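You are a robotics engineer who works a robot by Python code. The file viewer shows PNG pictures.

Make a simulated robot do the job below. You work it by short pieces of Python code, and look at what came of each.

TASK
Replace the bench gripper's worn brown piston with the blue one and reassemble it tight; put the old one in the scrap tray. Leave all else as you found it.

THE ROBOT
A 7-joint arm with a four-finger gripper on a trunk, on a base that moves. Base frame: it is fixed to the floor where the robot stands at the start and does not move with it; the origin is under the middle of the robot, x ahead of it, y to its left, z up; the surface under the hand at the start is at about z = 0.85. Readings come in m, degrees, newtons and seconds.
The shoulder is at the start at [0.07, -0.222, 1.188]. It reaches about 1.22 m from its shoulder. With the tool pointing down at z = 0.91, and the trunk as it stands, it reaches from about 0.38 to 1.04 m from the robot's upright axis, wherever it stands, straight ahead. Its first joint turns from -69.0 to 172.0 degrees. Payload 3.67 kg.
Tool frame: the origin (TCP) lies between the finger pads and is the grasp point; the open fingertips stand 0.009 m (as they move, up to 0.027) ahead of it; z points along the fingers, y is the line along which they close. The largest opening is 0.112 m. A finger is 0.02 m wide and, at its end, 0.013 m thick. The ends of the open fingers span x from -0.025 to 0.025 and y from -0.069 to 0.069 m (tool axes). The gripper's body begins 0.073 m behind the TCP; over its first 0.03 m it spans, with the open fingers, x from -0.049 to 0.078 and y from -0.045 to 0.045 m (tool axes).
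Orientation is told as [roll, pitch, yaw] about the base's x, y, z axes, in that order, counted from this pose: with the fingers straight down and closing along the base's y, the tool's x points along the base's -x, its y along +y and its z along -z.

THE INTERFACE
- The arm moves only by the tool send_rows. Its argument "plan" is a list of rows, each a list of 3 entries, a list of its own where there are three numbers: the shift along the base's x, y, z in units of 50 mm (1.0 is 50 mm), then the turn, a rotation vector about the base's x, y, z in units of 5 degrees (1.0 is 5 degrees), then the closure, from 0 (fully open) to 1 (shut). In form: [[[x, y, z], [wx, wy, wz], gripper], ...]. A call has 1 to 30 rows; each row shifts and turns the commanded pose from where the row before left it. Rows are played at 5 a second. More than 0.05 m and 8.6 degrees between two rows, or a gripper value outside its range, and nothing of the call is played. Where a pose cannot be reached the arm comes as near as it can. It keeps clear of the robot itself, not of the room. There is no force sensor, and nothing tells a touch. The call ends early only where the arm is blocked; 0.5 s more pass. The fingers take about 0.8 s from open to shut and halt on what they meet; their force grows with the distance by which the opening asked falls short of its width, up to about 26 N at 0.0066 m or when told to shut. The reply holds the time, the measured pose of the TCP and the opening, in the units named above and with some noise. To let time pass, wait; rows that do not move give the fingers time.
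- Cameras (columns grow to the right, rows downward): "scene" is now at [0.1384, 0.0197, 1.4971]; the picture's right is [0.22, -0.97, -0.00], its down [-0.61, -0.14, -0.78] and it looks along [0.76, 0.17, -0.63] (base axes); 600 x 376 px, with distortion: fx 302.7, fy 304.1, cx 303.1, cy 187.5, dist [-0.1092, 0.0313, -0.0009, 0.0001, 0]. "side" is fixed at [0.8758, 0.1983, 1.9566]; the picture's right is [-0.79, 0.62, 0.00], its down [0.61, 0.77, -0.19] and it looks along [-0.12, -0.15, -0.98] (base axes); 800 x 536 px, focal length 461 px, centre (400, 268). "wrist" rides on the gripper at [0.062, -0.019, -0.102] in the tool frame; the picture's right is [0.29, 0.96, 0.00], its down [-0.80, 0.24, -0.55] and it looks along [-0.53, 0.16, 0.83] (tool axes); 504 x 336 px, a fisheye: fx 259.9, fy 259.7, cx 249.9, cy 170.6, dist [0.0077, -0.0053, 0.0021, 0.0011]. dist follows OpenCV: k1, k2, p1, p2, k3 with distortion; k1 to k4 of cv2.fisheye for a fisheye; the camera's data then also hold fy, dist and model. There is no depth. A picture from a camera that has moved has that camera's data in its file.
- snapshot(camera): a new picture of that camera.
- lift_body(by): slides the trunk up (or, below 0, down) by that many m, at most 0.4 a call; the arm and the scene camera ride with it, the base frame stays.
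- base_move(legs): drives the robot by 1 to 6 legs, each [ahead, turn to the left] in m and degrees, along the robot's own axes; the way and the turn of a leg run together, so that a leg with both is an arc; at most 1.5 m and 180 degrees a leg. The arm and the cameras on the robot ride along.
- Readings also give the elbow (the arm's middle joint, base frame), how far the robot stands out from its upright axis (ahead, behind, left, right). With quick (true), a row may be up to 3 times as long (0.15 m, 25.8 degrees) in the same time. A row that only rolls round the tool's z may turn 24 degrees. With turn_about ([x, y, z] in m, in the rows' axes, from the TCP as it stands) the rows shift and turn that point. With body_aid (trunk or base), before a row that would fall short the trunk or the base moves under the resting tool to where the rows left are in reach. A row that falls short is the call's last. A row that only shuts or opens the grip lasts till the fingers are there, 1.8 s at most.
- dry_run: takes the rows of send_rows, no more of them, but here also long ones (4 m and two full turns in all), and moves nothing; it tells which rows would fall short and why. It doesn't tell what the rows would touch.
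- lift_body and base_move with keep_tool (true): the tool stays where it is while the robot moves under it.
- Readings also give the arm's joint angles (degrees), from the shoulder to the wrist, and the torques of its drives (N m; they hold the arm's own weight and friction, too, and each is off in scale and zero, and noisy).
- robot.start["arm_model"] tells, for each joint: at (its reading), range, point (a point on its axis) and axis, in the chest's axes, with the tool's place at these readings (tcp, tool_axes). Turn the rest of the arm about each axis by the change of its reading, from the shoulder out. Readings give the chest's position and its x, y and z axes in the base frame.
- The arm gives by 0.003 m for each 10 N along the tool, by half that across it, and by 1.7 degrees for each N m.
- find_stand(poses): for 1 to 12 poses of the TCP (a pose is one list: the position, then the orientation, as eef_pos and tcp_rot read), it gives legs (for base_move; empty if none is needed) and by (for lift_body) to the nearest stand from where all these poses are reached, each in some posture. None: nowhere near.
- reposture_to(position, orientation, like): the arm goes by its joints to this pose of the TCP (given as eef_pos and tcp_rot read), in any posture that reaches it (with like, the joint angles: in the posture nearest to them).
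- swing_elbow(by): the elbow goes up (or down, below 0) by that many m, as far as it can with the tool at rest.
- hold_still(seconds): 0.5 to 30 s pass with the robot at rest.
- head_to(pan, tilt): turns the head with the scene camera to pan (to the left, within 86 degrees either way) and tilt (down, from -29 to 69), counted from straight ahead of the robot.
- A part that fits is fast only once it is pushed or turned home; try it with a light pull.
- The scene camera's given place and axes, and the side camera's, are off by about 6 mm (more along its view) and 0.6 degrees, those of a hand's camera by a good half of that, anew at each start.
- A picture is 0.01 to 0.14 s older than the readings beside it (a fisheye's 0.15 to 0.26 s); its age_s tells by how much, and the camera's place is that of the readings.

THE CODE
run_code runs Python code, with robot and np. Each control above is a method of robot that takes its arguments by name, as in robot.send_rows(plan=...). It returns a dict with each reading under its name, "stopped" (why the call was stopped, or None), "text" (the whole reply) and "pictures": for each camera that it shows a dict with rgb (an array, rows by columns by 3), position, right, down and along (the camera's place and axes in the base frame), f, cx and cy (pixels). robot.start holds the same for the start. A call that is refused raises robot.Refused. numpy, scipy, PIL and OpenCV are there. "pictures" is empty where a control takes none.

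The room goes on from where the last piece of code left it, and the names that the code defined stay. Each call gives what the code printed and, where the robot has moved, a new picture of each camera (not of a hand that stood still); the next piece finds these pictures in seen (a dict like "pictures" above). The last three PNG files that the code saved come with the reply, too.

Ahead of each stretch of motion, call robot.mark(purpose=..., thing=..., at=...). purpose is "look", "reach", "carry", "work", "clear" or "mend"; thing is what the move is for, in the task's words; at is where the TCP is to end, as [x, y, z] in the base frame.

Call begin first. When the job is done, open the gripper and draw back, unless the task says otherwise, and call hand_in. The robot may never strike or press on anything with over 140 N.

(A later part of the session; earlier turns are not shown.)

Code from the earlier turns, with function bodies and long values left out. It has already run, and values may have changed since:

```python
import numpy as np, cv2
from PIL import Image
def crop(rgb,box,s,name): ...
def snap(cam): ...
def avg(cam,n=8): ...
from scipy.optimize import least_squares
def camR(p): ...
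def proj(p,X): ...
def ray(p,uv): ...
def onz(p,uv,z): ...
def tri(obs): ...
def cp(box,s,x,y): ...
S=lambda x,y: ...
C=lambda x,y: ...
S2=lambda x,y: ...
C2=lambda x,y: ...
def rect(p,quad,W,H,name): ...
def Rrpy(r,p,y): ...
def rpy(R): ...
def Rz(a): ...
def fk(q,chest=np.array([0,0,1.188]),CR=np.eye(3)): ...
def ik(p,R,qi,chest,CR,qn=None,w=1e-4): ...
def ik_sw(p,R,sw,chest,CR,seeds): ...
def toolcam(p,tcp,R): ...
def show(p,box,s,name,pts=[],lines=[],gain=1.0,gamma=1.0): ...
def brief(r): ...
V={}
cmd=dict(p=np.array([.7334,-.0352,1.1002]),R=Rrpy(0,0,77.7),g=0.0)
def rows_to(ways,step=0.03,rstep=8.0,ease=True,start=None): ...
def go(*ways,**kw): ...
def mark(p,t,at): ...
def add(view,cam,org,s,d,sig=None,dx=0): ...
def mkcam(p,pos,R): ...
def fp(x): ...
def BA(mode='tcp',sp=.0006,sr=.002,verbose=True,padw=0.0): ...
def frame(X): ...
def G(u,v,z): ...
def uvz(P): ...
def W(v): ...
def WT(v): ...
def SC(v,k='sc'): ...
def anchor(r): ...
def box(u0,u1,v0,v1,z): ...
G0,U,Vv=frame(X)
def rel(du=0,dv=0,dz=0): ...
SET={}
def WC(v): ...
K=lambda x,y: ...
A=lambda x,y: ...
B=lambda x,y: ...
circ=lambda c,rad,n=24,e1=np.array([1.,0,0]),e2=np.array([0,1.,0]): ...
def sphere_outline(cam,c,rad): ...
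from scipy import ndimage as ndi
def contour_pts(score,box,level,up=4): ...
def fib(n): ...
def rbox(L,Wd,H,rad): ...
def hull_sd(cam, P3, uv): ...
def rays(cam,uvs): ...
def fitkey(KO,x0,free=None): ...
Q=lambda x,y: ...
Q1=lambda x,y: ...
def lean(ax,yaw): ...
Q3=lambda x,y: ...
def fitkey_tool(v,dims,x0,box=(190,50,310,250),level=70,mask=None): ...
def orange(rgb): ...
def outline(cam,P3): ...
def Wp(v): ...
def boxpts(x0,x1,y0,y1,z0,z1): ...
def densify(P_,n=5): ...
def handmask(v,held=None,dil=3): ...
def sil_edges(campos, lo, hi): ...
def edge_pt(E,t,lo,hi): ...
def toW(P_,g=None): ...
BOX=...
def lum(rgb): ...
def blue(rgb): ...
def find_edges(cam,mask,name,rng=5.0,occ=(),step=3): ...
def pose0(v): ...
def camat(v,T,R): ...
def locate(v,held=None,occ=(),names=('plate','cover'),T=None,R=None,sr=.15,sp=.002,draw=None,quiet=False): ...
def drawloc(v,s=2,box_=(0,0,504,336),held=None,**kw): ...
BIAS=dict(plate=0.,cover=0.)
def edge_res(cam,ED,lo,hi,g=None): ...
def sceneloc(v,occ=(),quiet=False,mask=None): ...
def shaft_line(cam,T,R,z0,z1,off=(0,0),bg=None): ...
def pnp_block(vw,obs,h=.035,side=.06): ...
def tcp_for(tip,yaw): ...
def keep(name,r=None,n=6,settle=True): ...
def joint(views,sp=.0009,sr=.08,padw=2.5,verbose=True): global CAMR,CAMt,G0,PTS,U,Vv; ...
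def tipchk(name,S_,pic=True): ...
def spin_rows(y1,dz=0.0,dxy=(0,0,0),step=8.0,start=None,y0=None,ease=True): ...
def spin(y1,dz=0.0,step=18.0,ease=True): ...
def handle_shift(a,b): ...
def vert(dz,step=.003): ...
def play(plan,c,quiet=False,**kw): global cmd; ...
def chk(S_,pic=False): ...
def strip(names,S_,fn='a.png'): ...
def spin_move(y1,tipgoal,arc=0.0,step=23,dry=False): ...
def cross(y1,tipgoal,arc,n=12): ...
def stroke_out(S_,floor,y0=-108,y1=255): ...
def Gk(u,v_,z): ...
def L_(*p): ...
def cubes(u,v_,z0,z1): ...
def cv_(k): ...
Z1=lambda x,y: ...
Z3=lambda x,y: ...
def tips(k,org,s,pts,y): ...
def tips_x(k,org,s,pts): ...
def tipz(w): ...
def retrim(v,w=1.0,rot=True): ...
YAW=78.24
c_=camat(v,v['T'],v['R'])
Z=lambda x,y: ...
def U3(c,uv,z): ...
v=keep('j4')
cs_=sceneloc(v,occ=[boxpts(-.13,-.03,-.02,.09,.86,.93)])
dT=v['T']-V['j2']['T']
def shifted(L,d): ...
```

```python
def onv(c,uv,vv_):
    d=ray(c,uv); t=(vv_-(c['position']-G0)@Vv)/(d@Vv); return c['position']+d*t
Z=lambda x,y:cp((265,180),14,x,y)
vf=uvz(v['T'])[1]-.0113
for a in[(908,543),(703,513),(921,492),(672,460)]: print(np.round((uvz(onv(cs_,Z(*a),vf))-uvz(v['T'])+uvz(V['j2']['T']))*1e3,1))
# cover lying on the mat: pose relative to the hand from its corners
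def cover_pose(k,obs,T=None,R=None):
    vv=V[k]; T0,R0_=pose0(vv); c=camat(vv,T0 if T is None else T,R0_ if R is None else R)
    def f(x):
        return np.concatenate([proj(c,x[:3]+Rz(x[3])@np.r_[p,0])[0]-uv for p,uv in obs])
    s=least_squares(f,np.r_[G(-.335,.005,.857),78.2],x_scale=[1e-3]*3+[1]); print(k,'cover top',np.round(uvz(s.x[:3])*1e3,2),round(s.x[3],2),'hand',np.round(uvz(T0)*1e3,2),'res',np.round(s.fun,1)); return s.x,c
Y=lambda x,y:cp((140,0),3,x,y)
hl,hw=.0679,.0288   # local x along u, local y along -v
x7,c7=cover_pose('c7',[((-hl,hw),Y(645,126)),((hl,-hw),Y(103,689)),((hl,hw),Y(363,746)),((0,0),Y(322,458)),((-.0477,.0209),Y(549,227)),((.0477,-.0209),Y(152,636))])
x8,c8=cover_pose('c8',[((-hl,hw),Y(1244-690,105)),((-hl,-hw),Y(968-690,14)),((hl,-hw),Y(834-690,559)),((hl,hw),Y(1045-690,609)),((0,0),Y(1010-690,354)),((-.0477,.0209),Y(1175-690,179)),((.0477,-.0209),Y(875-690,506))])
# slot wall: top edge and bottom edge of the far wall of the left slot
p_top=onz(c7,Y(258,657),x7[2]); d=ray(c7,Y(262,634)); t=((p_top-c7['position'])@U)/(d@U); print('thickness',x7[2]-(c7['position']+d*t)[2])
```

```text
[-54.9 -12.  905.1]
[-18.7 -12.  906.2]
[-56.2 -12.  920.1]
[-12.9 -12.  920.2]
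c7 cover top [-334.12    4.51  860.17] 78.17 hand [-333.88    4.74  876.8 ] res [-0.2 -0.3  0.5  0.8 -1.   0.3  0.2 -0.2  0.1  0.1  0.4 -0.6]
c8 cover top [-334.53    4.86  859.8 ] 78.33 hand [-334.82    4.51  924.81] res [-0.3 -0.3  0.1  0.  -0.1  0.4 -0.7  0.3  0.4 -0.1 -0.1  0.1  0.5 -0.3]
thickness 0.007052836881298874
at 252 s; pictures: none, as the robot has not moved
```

```python
MAT=.8533
cmd['p']=cmd['p']-Vv*.0006
r=go((G(-.30,.085,.97),None,None,.035),(G(-.385,.10,.935),None,None,.025),(G(-.385,.10,.911),None,None,.012),(G(-.385,.10,.9032),None,None,.003)); keep('j5'); SET['jR']=dict(cmd)
mark('clear',"bench gripper's right jaw",G(-.385,.10,.95))
r=go((None,None,0.72)); keep('j6')
r=go((G(-.385,.10,.945),None,None,.02),ease=False); keep('j7')
mark('reach',"bench gripper's left jaw",G(.0535,0,.957))
r=go((G(-.33,.09,.98),None,None,.03),(G(0,0,1.005),None,None,.04),(G(.0535,0,.987),None,None,.02)); v=keep('j8'); locate(v,names=('plate',)); print('T-cmd',(uvz(v['T'])-uvz(cmd['p']))*1e3)
Image.fromarray(np.hstack([show(V[k]['w'],(170,30,340,280),3,None,gamma=.7) for k in('j5','j6','j7')])).save('b.png')
Image.fromarray(drawloc(v,5,(150,0,360,220),lines=[box(.033,.044,-.0055,.0055,.9465),box(-.06,.06,-.0288,.0288,.9205)],pts=[G(0,0,.941)])).save('a.png')
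```

```text
t 256.0 rows 18 cmd [ 0.7608 -0.3645  0.9032] [ 0.   0.  78.2] err mm [0.6 0.6 0.7] deg [ 0.1 -0.2 -0. ] open 0.0123 q [151  45 -24 124 -71 -23 -37] tq [21.46, -24.96, 5.66, 2.67, -0.46, -0.82, -0.28] chest z 1.2675
t 257.3 rows 1 cmd [ 0.7608 -0.3645  0.9032] [ 0.   0.  78.2] err mm [-0.7 -0.6 -0.7] deg [ 0.1 -0.2 -0. ] open 0.0316 q [151  45 -24 124 -72 -23 -37] tq [24.2, -25.31, 8.51, 1.08, -0.64, -0.41, -0.05] chest z 1.2674
t 258.8 rows 3 cmd [ 0.7608 -0.3645  0.945 ] [ 0.   0.  78.2] err mm [-0.6 -0.4 -0.2] deg [ 0.1 -0.2 -0. ] open 0.0316 q [158  45 -26 125 -67 -27 -41] tq [21.6, -27.68, 7.89, -1.75, -0.43, -0.47, -0.09] chest z 1.2674
t 263.1 rows 17 cmd [0.7522 0.0852 0.987 ] [ 0.   0.  78.2] err mm [ 0.1 -0.3 -0.9] deg [-0.  -0.2  0.1] open 0.0316 q [138  10  19 124 -51 -27  -5] tq [38.78, 1.84, 6.2, -1.41, -0.11, -0.55, -0.01] chest z 1.2674
located uvz [ 53.39   0.15 986.5 ] rpy [-0.21 -0.09 78.24] d(read) [ 0.5 -0.1  0.1] sd [0.61 1.97 1.98] n {'plate': 26} med 0.07
T-cmd [-0.1064  0.1451 -0.5017]
at 264 s; pictures: scene, wrist, side, b.png, a.png
```

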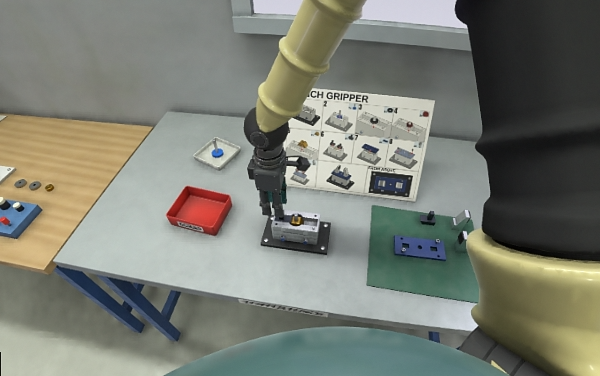

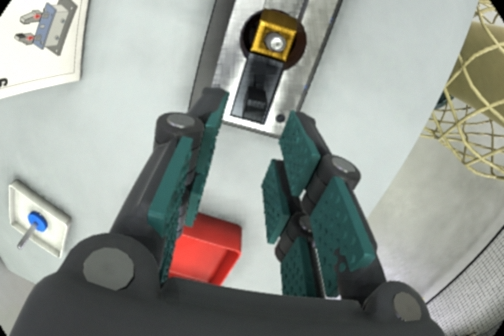

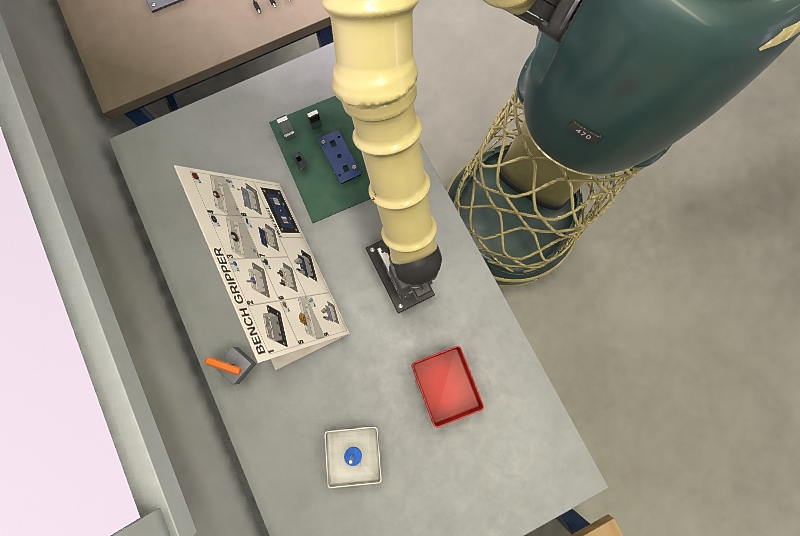

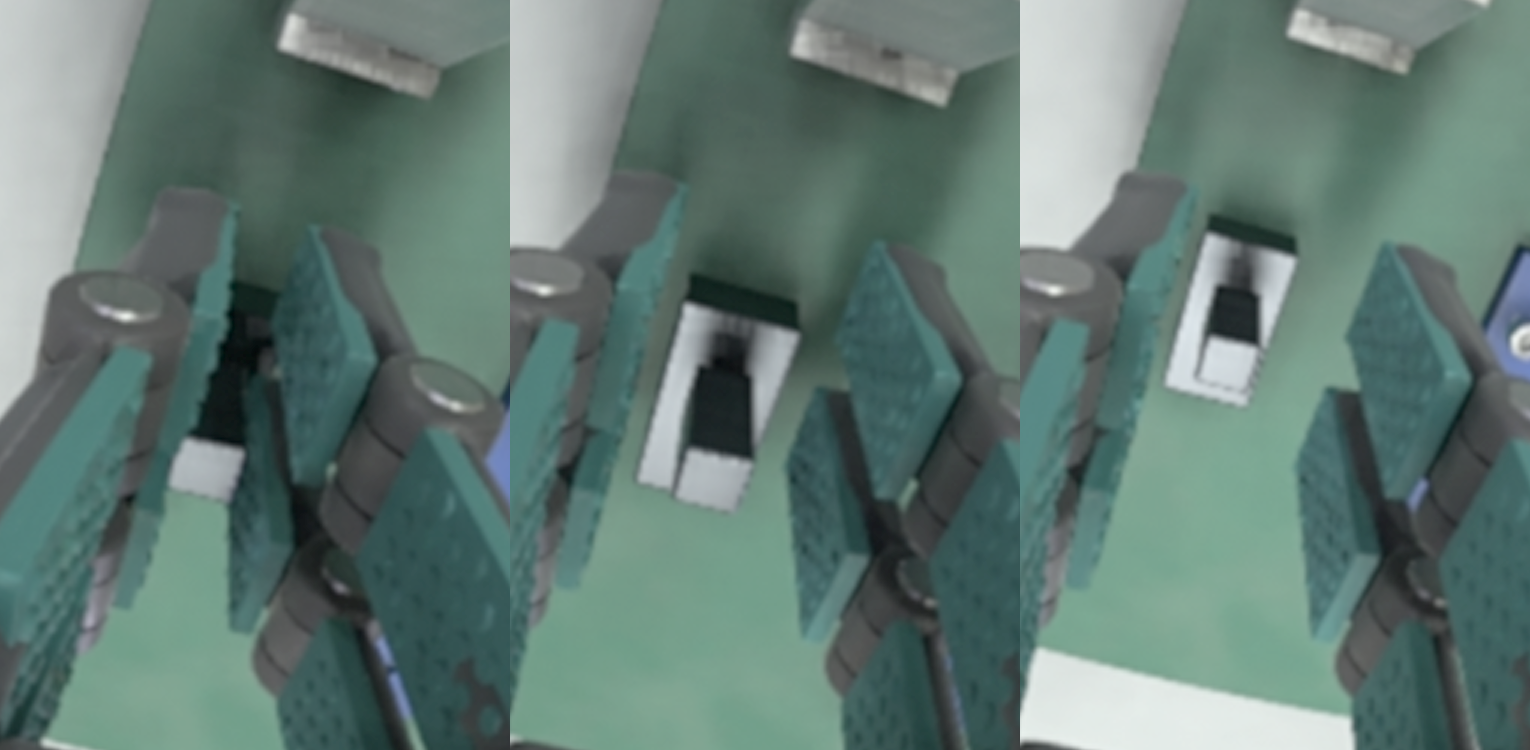

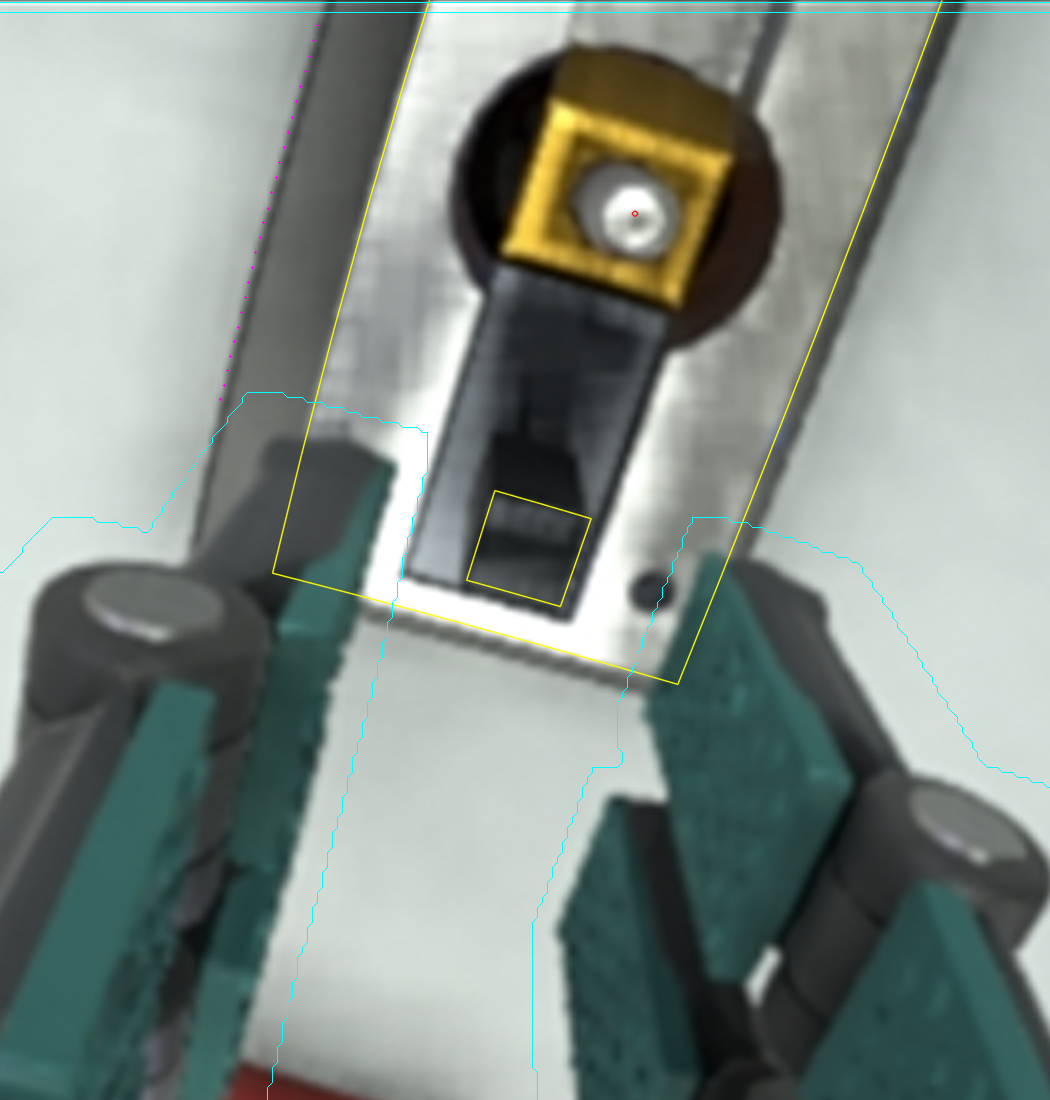

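```python
import types
BOX['top']=(np.array([-.06,-.0288,.9204]),np.array([.06,.0288,.9205])); BIAS['top']=-.3
def score(cam,name): return {'plate':lambda:-lum(cam['rgb']),'cover':lambda:blue(cam['rgb']),'top':lambda:lum(cam['rgb'])}[name]()
def find_edges(cam,mask,name,rng=5.0,occ=(),step=3):
    lo,hi=BOX[name]; cpos=uvz(cam['position']); out=[]
    sc_=ndi.gaussian_filter(score(cam,name),.5); thr=dict(plate=20,cover=8,top=22)[name]
    m=mask.copy().astype(np.uint8)
    for o in occ: cv2.fillConvexPoly(m,cv2.convexHull(np.round(proj(cam,toW(densify(o)))).astype(np.int32)),1)
    for e in sil_edges(cpos,lo,hi):
        ab=proj(cam,toW(edge_pt(np.array([e,e]),np.array([0,1.]),lo,hi))); n=int(np.linalg.norm(ab[1]-ab[0])/step)
        if n<4: continue
        t=(np.arange(1,n-1)+.5)/n; E=np.tile(e,(len(t),1))
        uv=proj(cam,toW(edge_pt(E,t,lo,hi))); tg=proj(cam,toW(edge_pt(E,t+1e-3,lo,hi)))-uv; tg/=np.linalg.norm(tg,axis=1)[:,None]
        nr=np.c_[-tg[:,1],tg[:,0]]; cc=proj(cam,toW((lo+hi)/2))[0]; nr*=np.sign(np.sum((uv-cc)*nr,1))[:,None]
        s=np.arange(-rng-2,rng+2.01,.25)
        for k in range(len(t)):
            L=uv[k]+s[:,None]*nr[k]
            if L.min()<1 or L[:,0].max()>mask.shape[1]-2 or L[:,1].max()>mask.shape[0]-2: continue
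            ii=np.round(L[8:-8]).astype(int)
            if m[ii[:,1],ii[:,0]].any(): continue
            pr=np.mean([ndi.map_coordinates(sc_,(L+a*tg[k]).T[::-1],order=1) for a in(-1,0,1)],0)
            g=pr[:-8]-pr[8:]; j=np.argmax(g[4:-4])+4
            if g[j]<thr or j in(4,len(g)-5): continue
            wv=np.maximum(g[j-4:j+5]-.6*g[j],0); sj=(wv@s[4:-4][j-4:j+5])/wv.sum()
            out.append(np.r_[e,t[k],uv[k]+sj*nr[k],nr[k]])
    return np.array(out).reshape(-1,10)
BODY=boxpts(-.06,.06,-.0288,.0288,.858,.9205)
POSTL=boxpts(.032,.045,-.0065,.0065,.92,.948); POSTR=boxpts(-.045,-.032,-.0065,.0065,.92,.948)
PT_=('plate','top')
for k,o in(('j0',[POSTL,POSTR]),('j1',[POSTL,POSTR]),('j2',[POSTL,POSTR]),('j8',[POSTL])): locate(V[k],occ=o,names=PT_)
Image.fromarray(np.hstack([drawloc(V[k],3,(150,0,360,280)) for k in('j1','j8')])).save('b.png')
v=V['j8']; retrim(v,.7)
r=go((G(.0535,0,.957),YAW,0.78,.01)); v=keep('j9'); locate(v,occ=[POSTL],names=PT_); print('T-cmd',(uvz(v['T'])-uvz(cmd['p']))*1e3)
Image.fromarray(drawloc(v,5,(150,0,360,220),lines=[box(.033,.044,-.0055,.0055,.9465)],pts=[G(0,0,.941)])).save('a.png')
```

```text
located uvz [-53.46   1.03 985.3 ] rpy [ 0.11  0.2  78.24] d(read) [ 0.   0.2 -0.1] sd [0.29 0.28 0.42] n {'plate': 55, 'top': 24} med 0.09
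located uvz [-53.58  -1.56 956.91] rpy [ 0.16  0.13 78.14] d(read) [-0.6 -0.4 -0.1] sd [0.3  0.22 0.35] n {'plate': 60, 'top': 10} med 0.06
located uvz [-53.91  -0.74 956.73] rpy [ 0.13  0.05 78.18] d(read) [-0.5 -0.7 -0.4] sd [0.29 0.25 0.34] n {'plate': 67, 'top': 1} med 0.08
located uvz [ 52.61   0.07 986.32] rpy [-0.19 -0.15 78.26] d(read) [ 0.3 -0.9 -0.1] sd [0.13 0.22 0.21] n {'plate': 76, 'top': 75} med 0.12
trim [-0.08 -0.62 -0.48] [ 0.05 -0.11  0.01]
t 264.9 rows 5 cmd [0.7522 0.0852 0.957 ] [ 0.   0.  78.2] err mm [ 2.5  2.2 -0.4] deg [ 0.1 -0.1 -0. ] open 0.0244 q [135   8  18 123 -52 -23  -4] tq [39.72, 4.58, 5.52, -0.8, -0.47, -0.5, -0.08] chest z 1.2674
located uvz [ 53.73   0.39 957.16] rpy [-0.2  -0.12 78.24] d(read) [-1.  -1.5 -0.1] sd [0.3  0.81 1.55] n {'plate': 34, 'top': 26} med 0.06
T-cmd [0.2334 0.3903 0.1598]
at 265 s; pictures: scene, wrist, side, b.png, a.png
```

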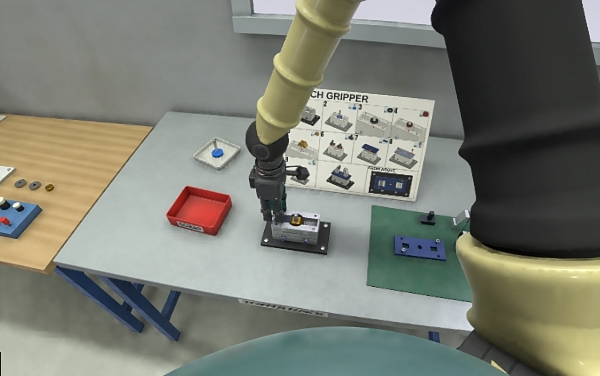

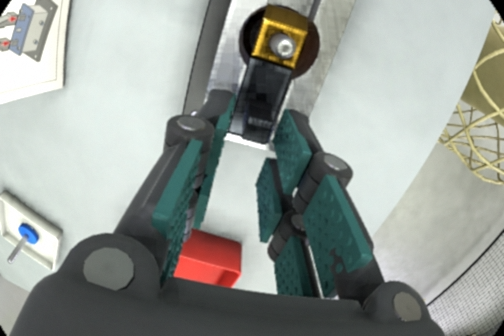

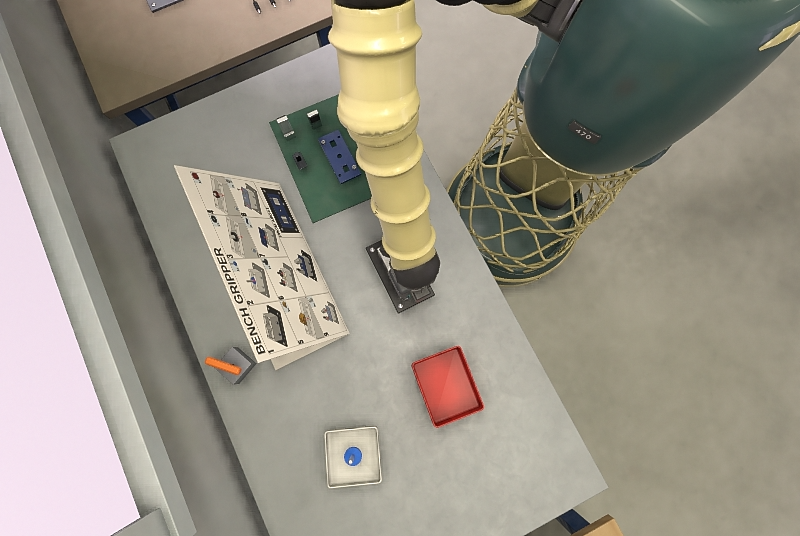

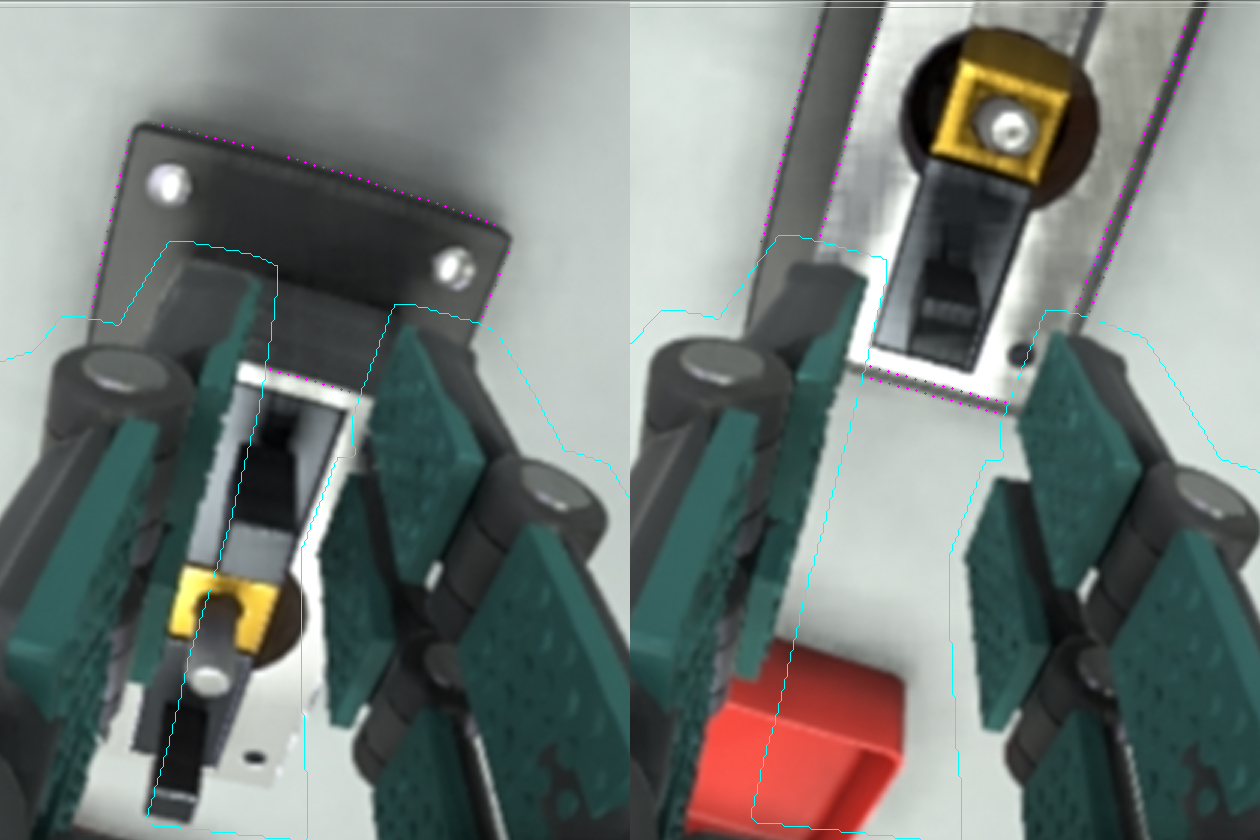

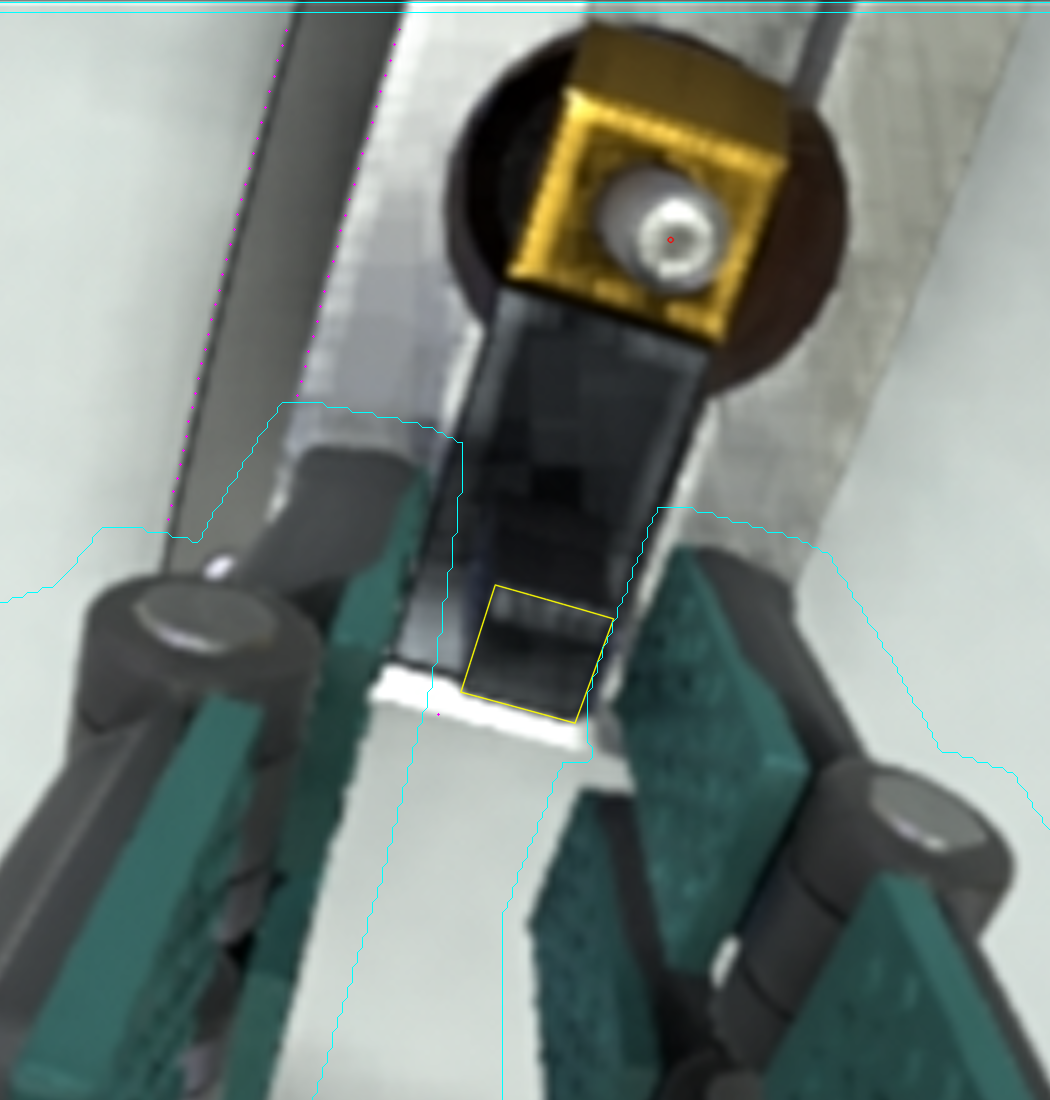

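```python
r=go((rel(dv=-.0003),None,0.86),(None,None,1.0)); v=keep('j10'); locate(v,occ=[POSTL],names=PT_)
mark('work',"bench gripper's left jaw",G(.0535,0,1.005))
r=go((rel(dz=.008),None,None,.0025),(rel(dz=.024),None,None,.006),ease=False); v=keep('j11'); locate(v,names=PT_)
Image.fromarray(np.hstack([show(V[k]['w'],(180,0,350,220),4,None,gamma=.7) for k in('j10','j11')])).save('a.png')
Image.fromarray(np.hstack([show(V[k]['sc'],(250,185,335,260),8,None) for k in('j10','j11')])).save('b.png')
```

```text
t 266.3 rows 2 cmd [0.7519 0.0853 0.957 ] [ 0.   0.  78.2] err mm [0.5 1.3 0.1] deg [ 0.   0.  -0.1] open 0.0119 q [135   8  18 123 -52 -23  -4] tq [37.57, 5.09, 4.61, -0.33, -0.11, -0.59, -0.14] chest z 1.2674
located uvz [ 54.71  -0.21 957.72] rpy [-0.08 -0.08 78.23] d(read) [0.  0.  0.3] sd [0.43 1.96 1.6 ] n {'plate': 38, 'top': 36} med 0.06
t 268.7 rows 7 cmd [0.7519 0.0853 0.981 ] [ 0.   0.  78.2] err mm [-0.4  1.4  0.7] deg [ 0.1 -0.1 -0.1] open 0.0119 q [138  10  19 124 -50 -26  -5] tq [38.3, 3.98, 5.79, -0.83, -0.05, -0.66, -0.14] chest z 1.2674
located uvz [ 54.84  -1.15 980.26] rpy [-0.07 -0.15 78.26] d(read) [-0.2  0.  -1.9] sd [0.42 1.96 0.21] n {'plate': 72, 'top': 69} med 0.15
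at 269 s; pictures: scene, wrist, side, a.png, b.png
```

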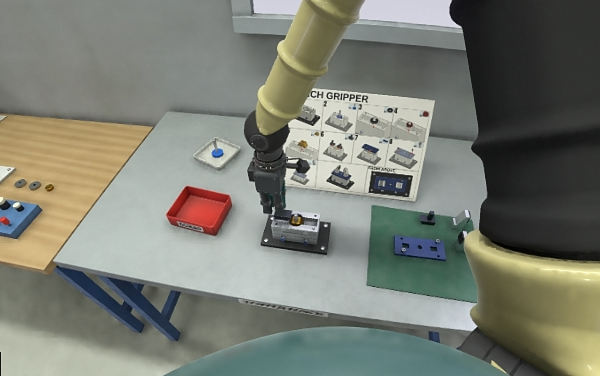

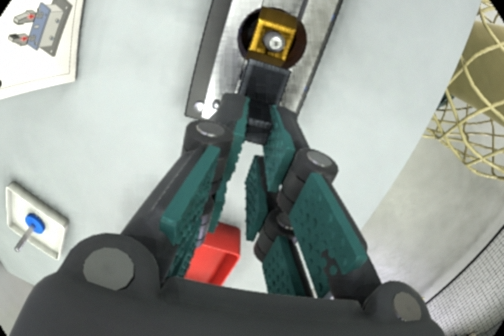

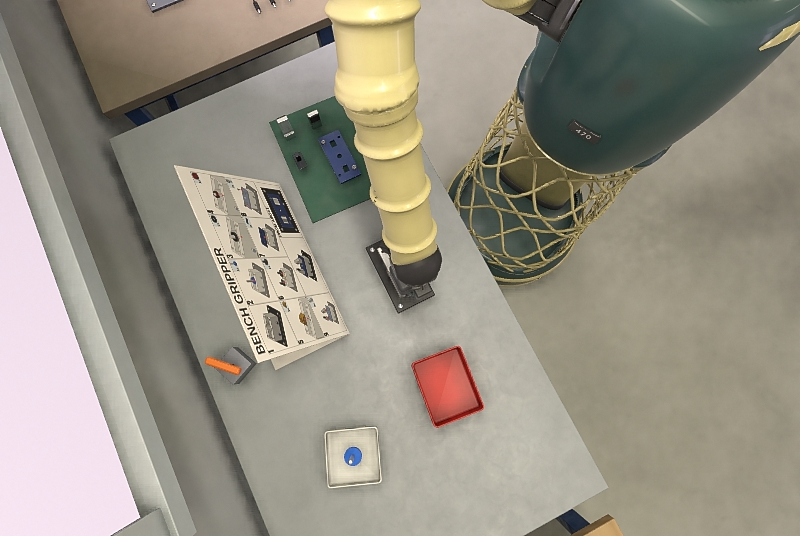

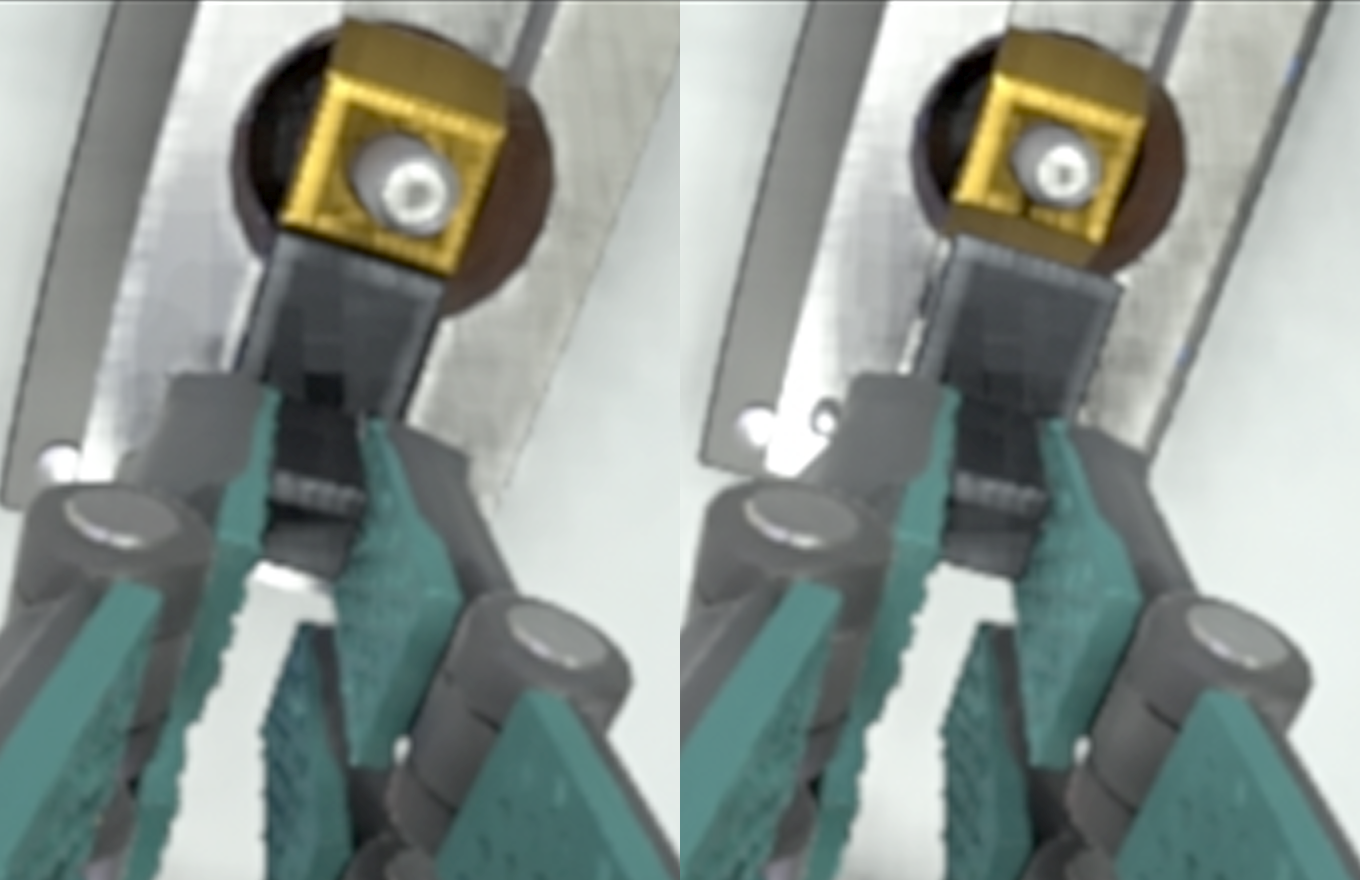

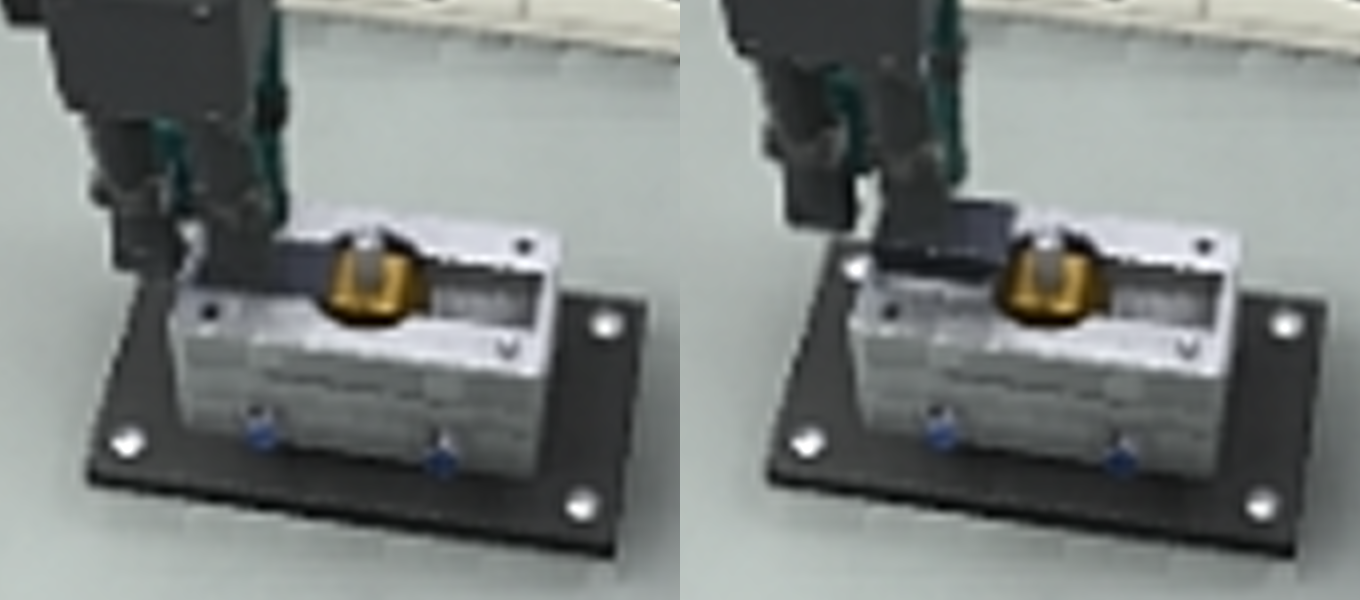

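```python
mark('carry',"bench gripper's left jaw",G(-.28,.10,.903))
r=go((G(.05,.002,1.008),None,None,.014),(G(-.02,.03,1.01),None,None,.03),(G(-.22,.09,.975),None,None,.035),(G(-.28,.10,.935),None,None,.025),(G(-.28,.10,.912),None,None,.012),(G(-.28,.10,.9038),None,None,.003)); keep('j12'); SET['jL']=dict(cmd)
mark('clear',"bench gripper's left jaw",G(-.28,.10,.95))
r=go((None,None,0.72)); keep('j13')
r=go((G(-.28,.10,.945),None,None,.02),ease=False); keep('j14')
mark('reach',"worn brown piston",G(.015,0,.95))
r=go((G(-.23,.09,.975),None,None,.03),(G(-.03,0,.995),None,None,.035),(G(.015,0,.98),None,None,.02)); v=keep('p0'); locate(v,names=PT_); print('T-cmd',(uvz(v['T'])-uvz(cmd['p']))*1e3)
Image.fromarray(np.hstack([show(V[k]['w'],(170,0,340,220),3,None,gamma=.7) for k in('j12','j13','j14')])).save('b.png')
Image.fromarray(drawloc(v,5,(160,0,360,220),pts=[G(0,0,.941)],gamma=.8)).save('a.png')
```

```text
t 273.4 rows 21 cmd [ 0.7822 -0.2617  0.9038] [ 0.   0.  78.2] err mm [0.4 1.2 0.2] deg [-0.1  0.1  0.1] open 0.0119 q [142  36 -12 125 -70 -20 -26] tq [30.89, -18.31, 5.59, -0.61, -0.75, -0.21, 0.34] chest z 1.268
t 274.6 rows 1 cmd [ 0.7822 -0.2617  0.9038] [ 0.   0.  78.2] err mm [0.6 1.5 0.3] deg [-0.2  0.1  0.1] open 0.0313 q [142  36 -12 125 -69 -20 -26] tq [30.46, -15.39, 5.92, 0.59, -0.35, -0.69, 0.09] chest z 1.268
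t 276.1 rows 3 cmd [ 0.7822 -0.2617  0.945 ] [ 0.   0.  78.2] err mm [-0.3  1.5 -0.3] deg [-0.1  0.  -0. ] open 0.0313 q [148  37 -13 126 -66 -25 -30] tq [27.61, -18.0, 9.64, 0.33, -0.39, -0.65, -0.01] chest z 1.268
t 279.6 rows 13 cmd [0.7444 0.0475 0.98  ] [ 0.   0.  78.2] err mm [-0.2  0.8  1.1] deg [-0.3  0.1  0.1] open 0.0313 q [139  11  16 126 -52 -24  -6] tq [37.33, 2.29, 4.63, -0.58, -0.32, -0.51, 0.17] chest z 1.2679
located uvz [ 15.6   -1.06 980.2 ] rpy [ 0.06  0.31 78.25] d(read) [ 0.   0.2 -1.4] sd [0.12 0.18 0.14] n {'plate': 61, 'top': 77} med 0.11
T-cmd [ 0.6029 -1.0632  0.2015]
at 280 s; pictures: scene, wrist, side, b.png, a.png
```

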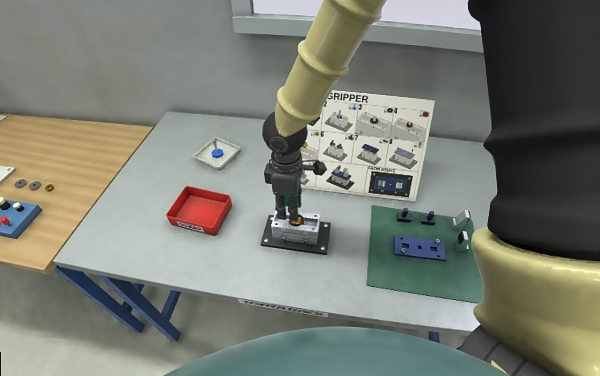

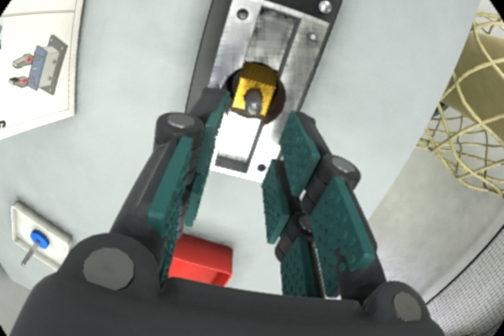

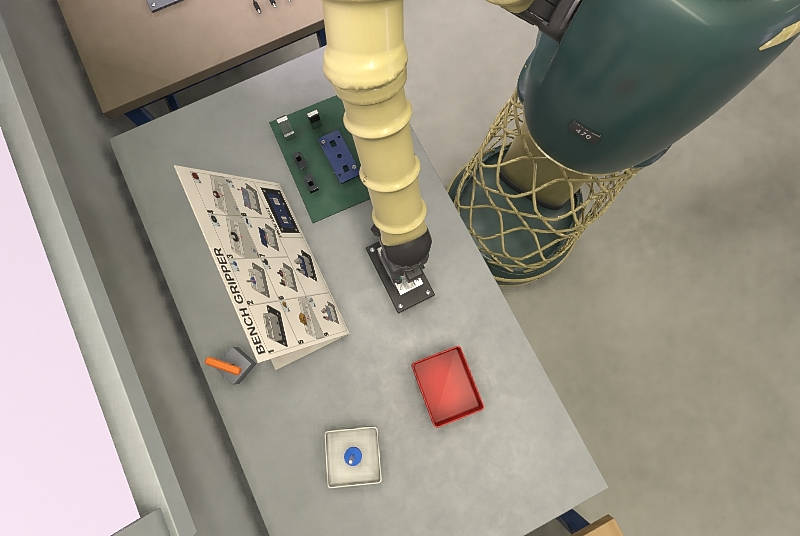

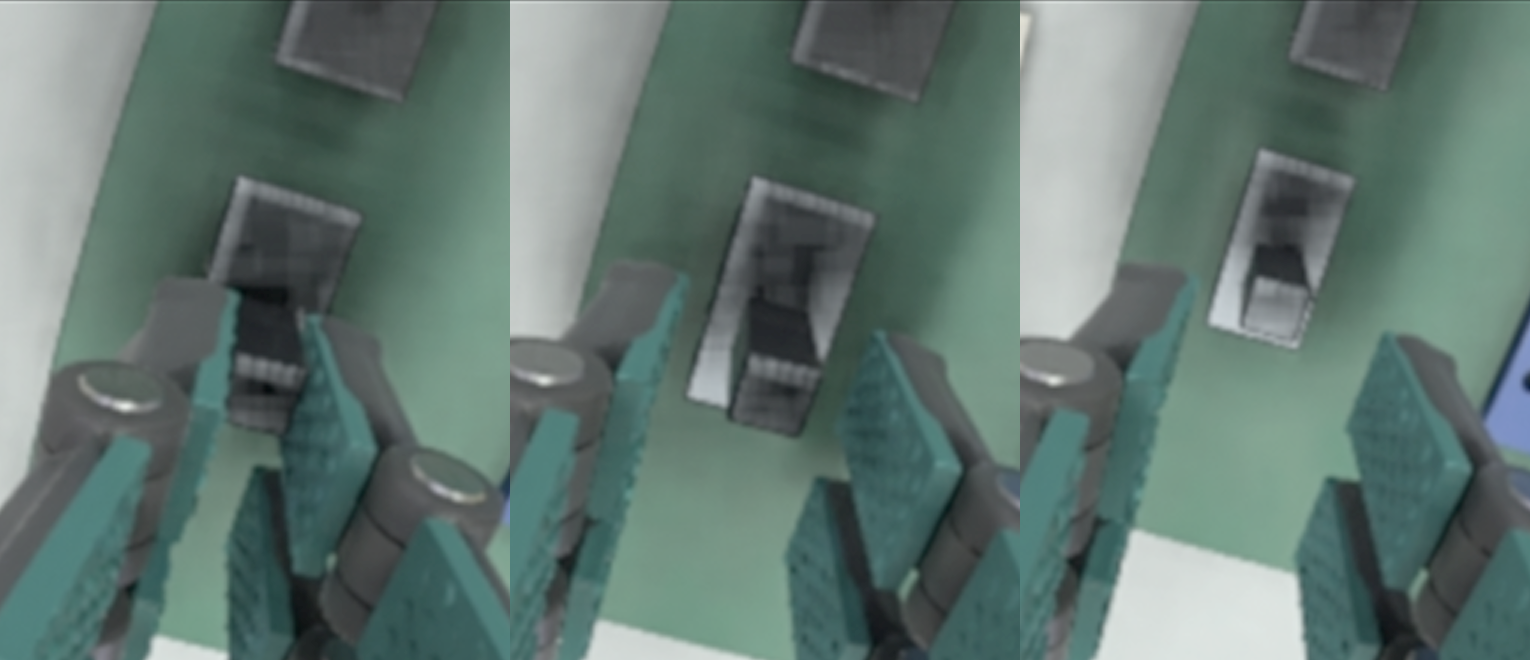

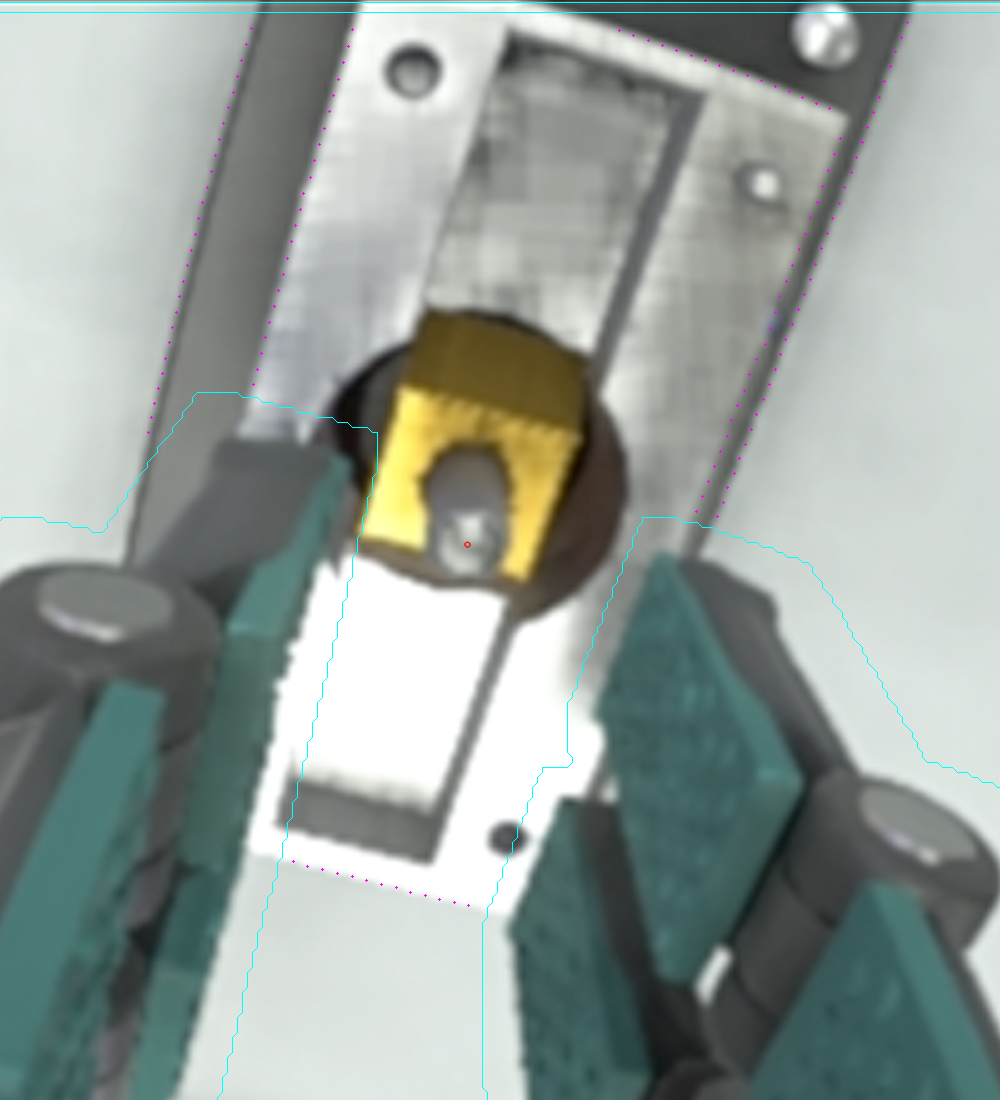

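```python
retrim(v,.8)
r=go((G(.015,0,.9497),YAW,0.80,.01)); v=keep('p1'); locate(v,names=PT_); d=uvz(v['T'])-[.015,0,.9497]; print('off',d*1e3)
r=go((rel(-d[0],-d[1],-d[2]),None,0.88),(None,None,1.0)); v=keep('p2'); locate(v,names=PT_)
mark('work',"worn brown piston",G(.015,0,1.01))
r=go((rel(dz=.010),None,None,.002),ease=False); v=keep('p3'); locate(v,names=PT_); print('T-cmd',(uvz(v['T'])-uvz(cmd['p']))*1e3)
Image.fromarray(np.hstack([show(V[k]['w'],(190,20,330,220),3.5,None,gamma=.7) for k in('p1','p2','p3')])).save('a.png')
Image.fromarray(np.hstack([show(V[k]['sc'],(255,185,340,260),8,None) for k in('p2','p3')])).save('b.png')
```

```text
trim [-0.73  0.65  0.16] [-0.17  0.07  0.01]
t 282.0 rows 6 cmd [0.7444 0.0475 0.9497] [ 0.   0.  78.2] err mm [ 1.3  1.6 -0.6] deg [-0.3  0.3 -0. ] open 0.022 q [136  10  14 126 -54 -21  -4] tq [37.57, 2.4, 4.17, -0.26, -0.38, -0.59, -0.02] chest z 1.2677
located uvz [ 15.11  -0.33 949.38] rpy [ 0.1   0.31 78.18] d(read) [-0.4 -1.6 -0.3] sd [0.1  0.13 0.18] n {'plate': 39, 'top': 48} med 0.05
off [ 0.1095 -0.3292 -0.3227]
t 283.5 rows 2 cmd [0.7447 0.0473 0.95  ] [ 0.   0.  78.2] err mm [0.4 1.2 1.2] deg [-0.2  0.2 -0. ] open 0.0098 q [136  10  14 126 -54 -21  -4] tq [36.83, 3.9, 4.74, 0.26, -0.46, -0.49, -0.1] chest z 1.2678
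located uvz [ 14.7    0.14 950.51] rpy [ 0.17  0.16 78.22] d(read) [ 0.2 -0.8 -0.8] sd [0.1  0.11 0.4 ] n {'plate': 46, 'top': 50} med 0.05
t 285.4 rows 5 cmd [0.7447 0.0473 0.96  ] [ 0.   0.  78.2] err mm [ 0.9  0.3 -0.1] deg [-0.2  0.2 -0. ] open 0.0098 q [137  10  15 126 -54 -22  -4] tq [37.67, 2.58, 5.66, -1.61, -0.3, -0.38, 0.03] chest z 1.2677
located uvz [ 14.9    0.27 959.83] rpy [ 0.13  0.14 78.22] d(read) [-0.6 -0.5 -0.7] sd [0.11 0.13 0.43] n {'plate': 47, 'top': 50} med 0.04
T-cmd [ 0.0136 -0.0551 -0.1922]
at 286 s; pictures: scene, wrist, side, a.png, b.png
```

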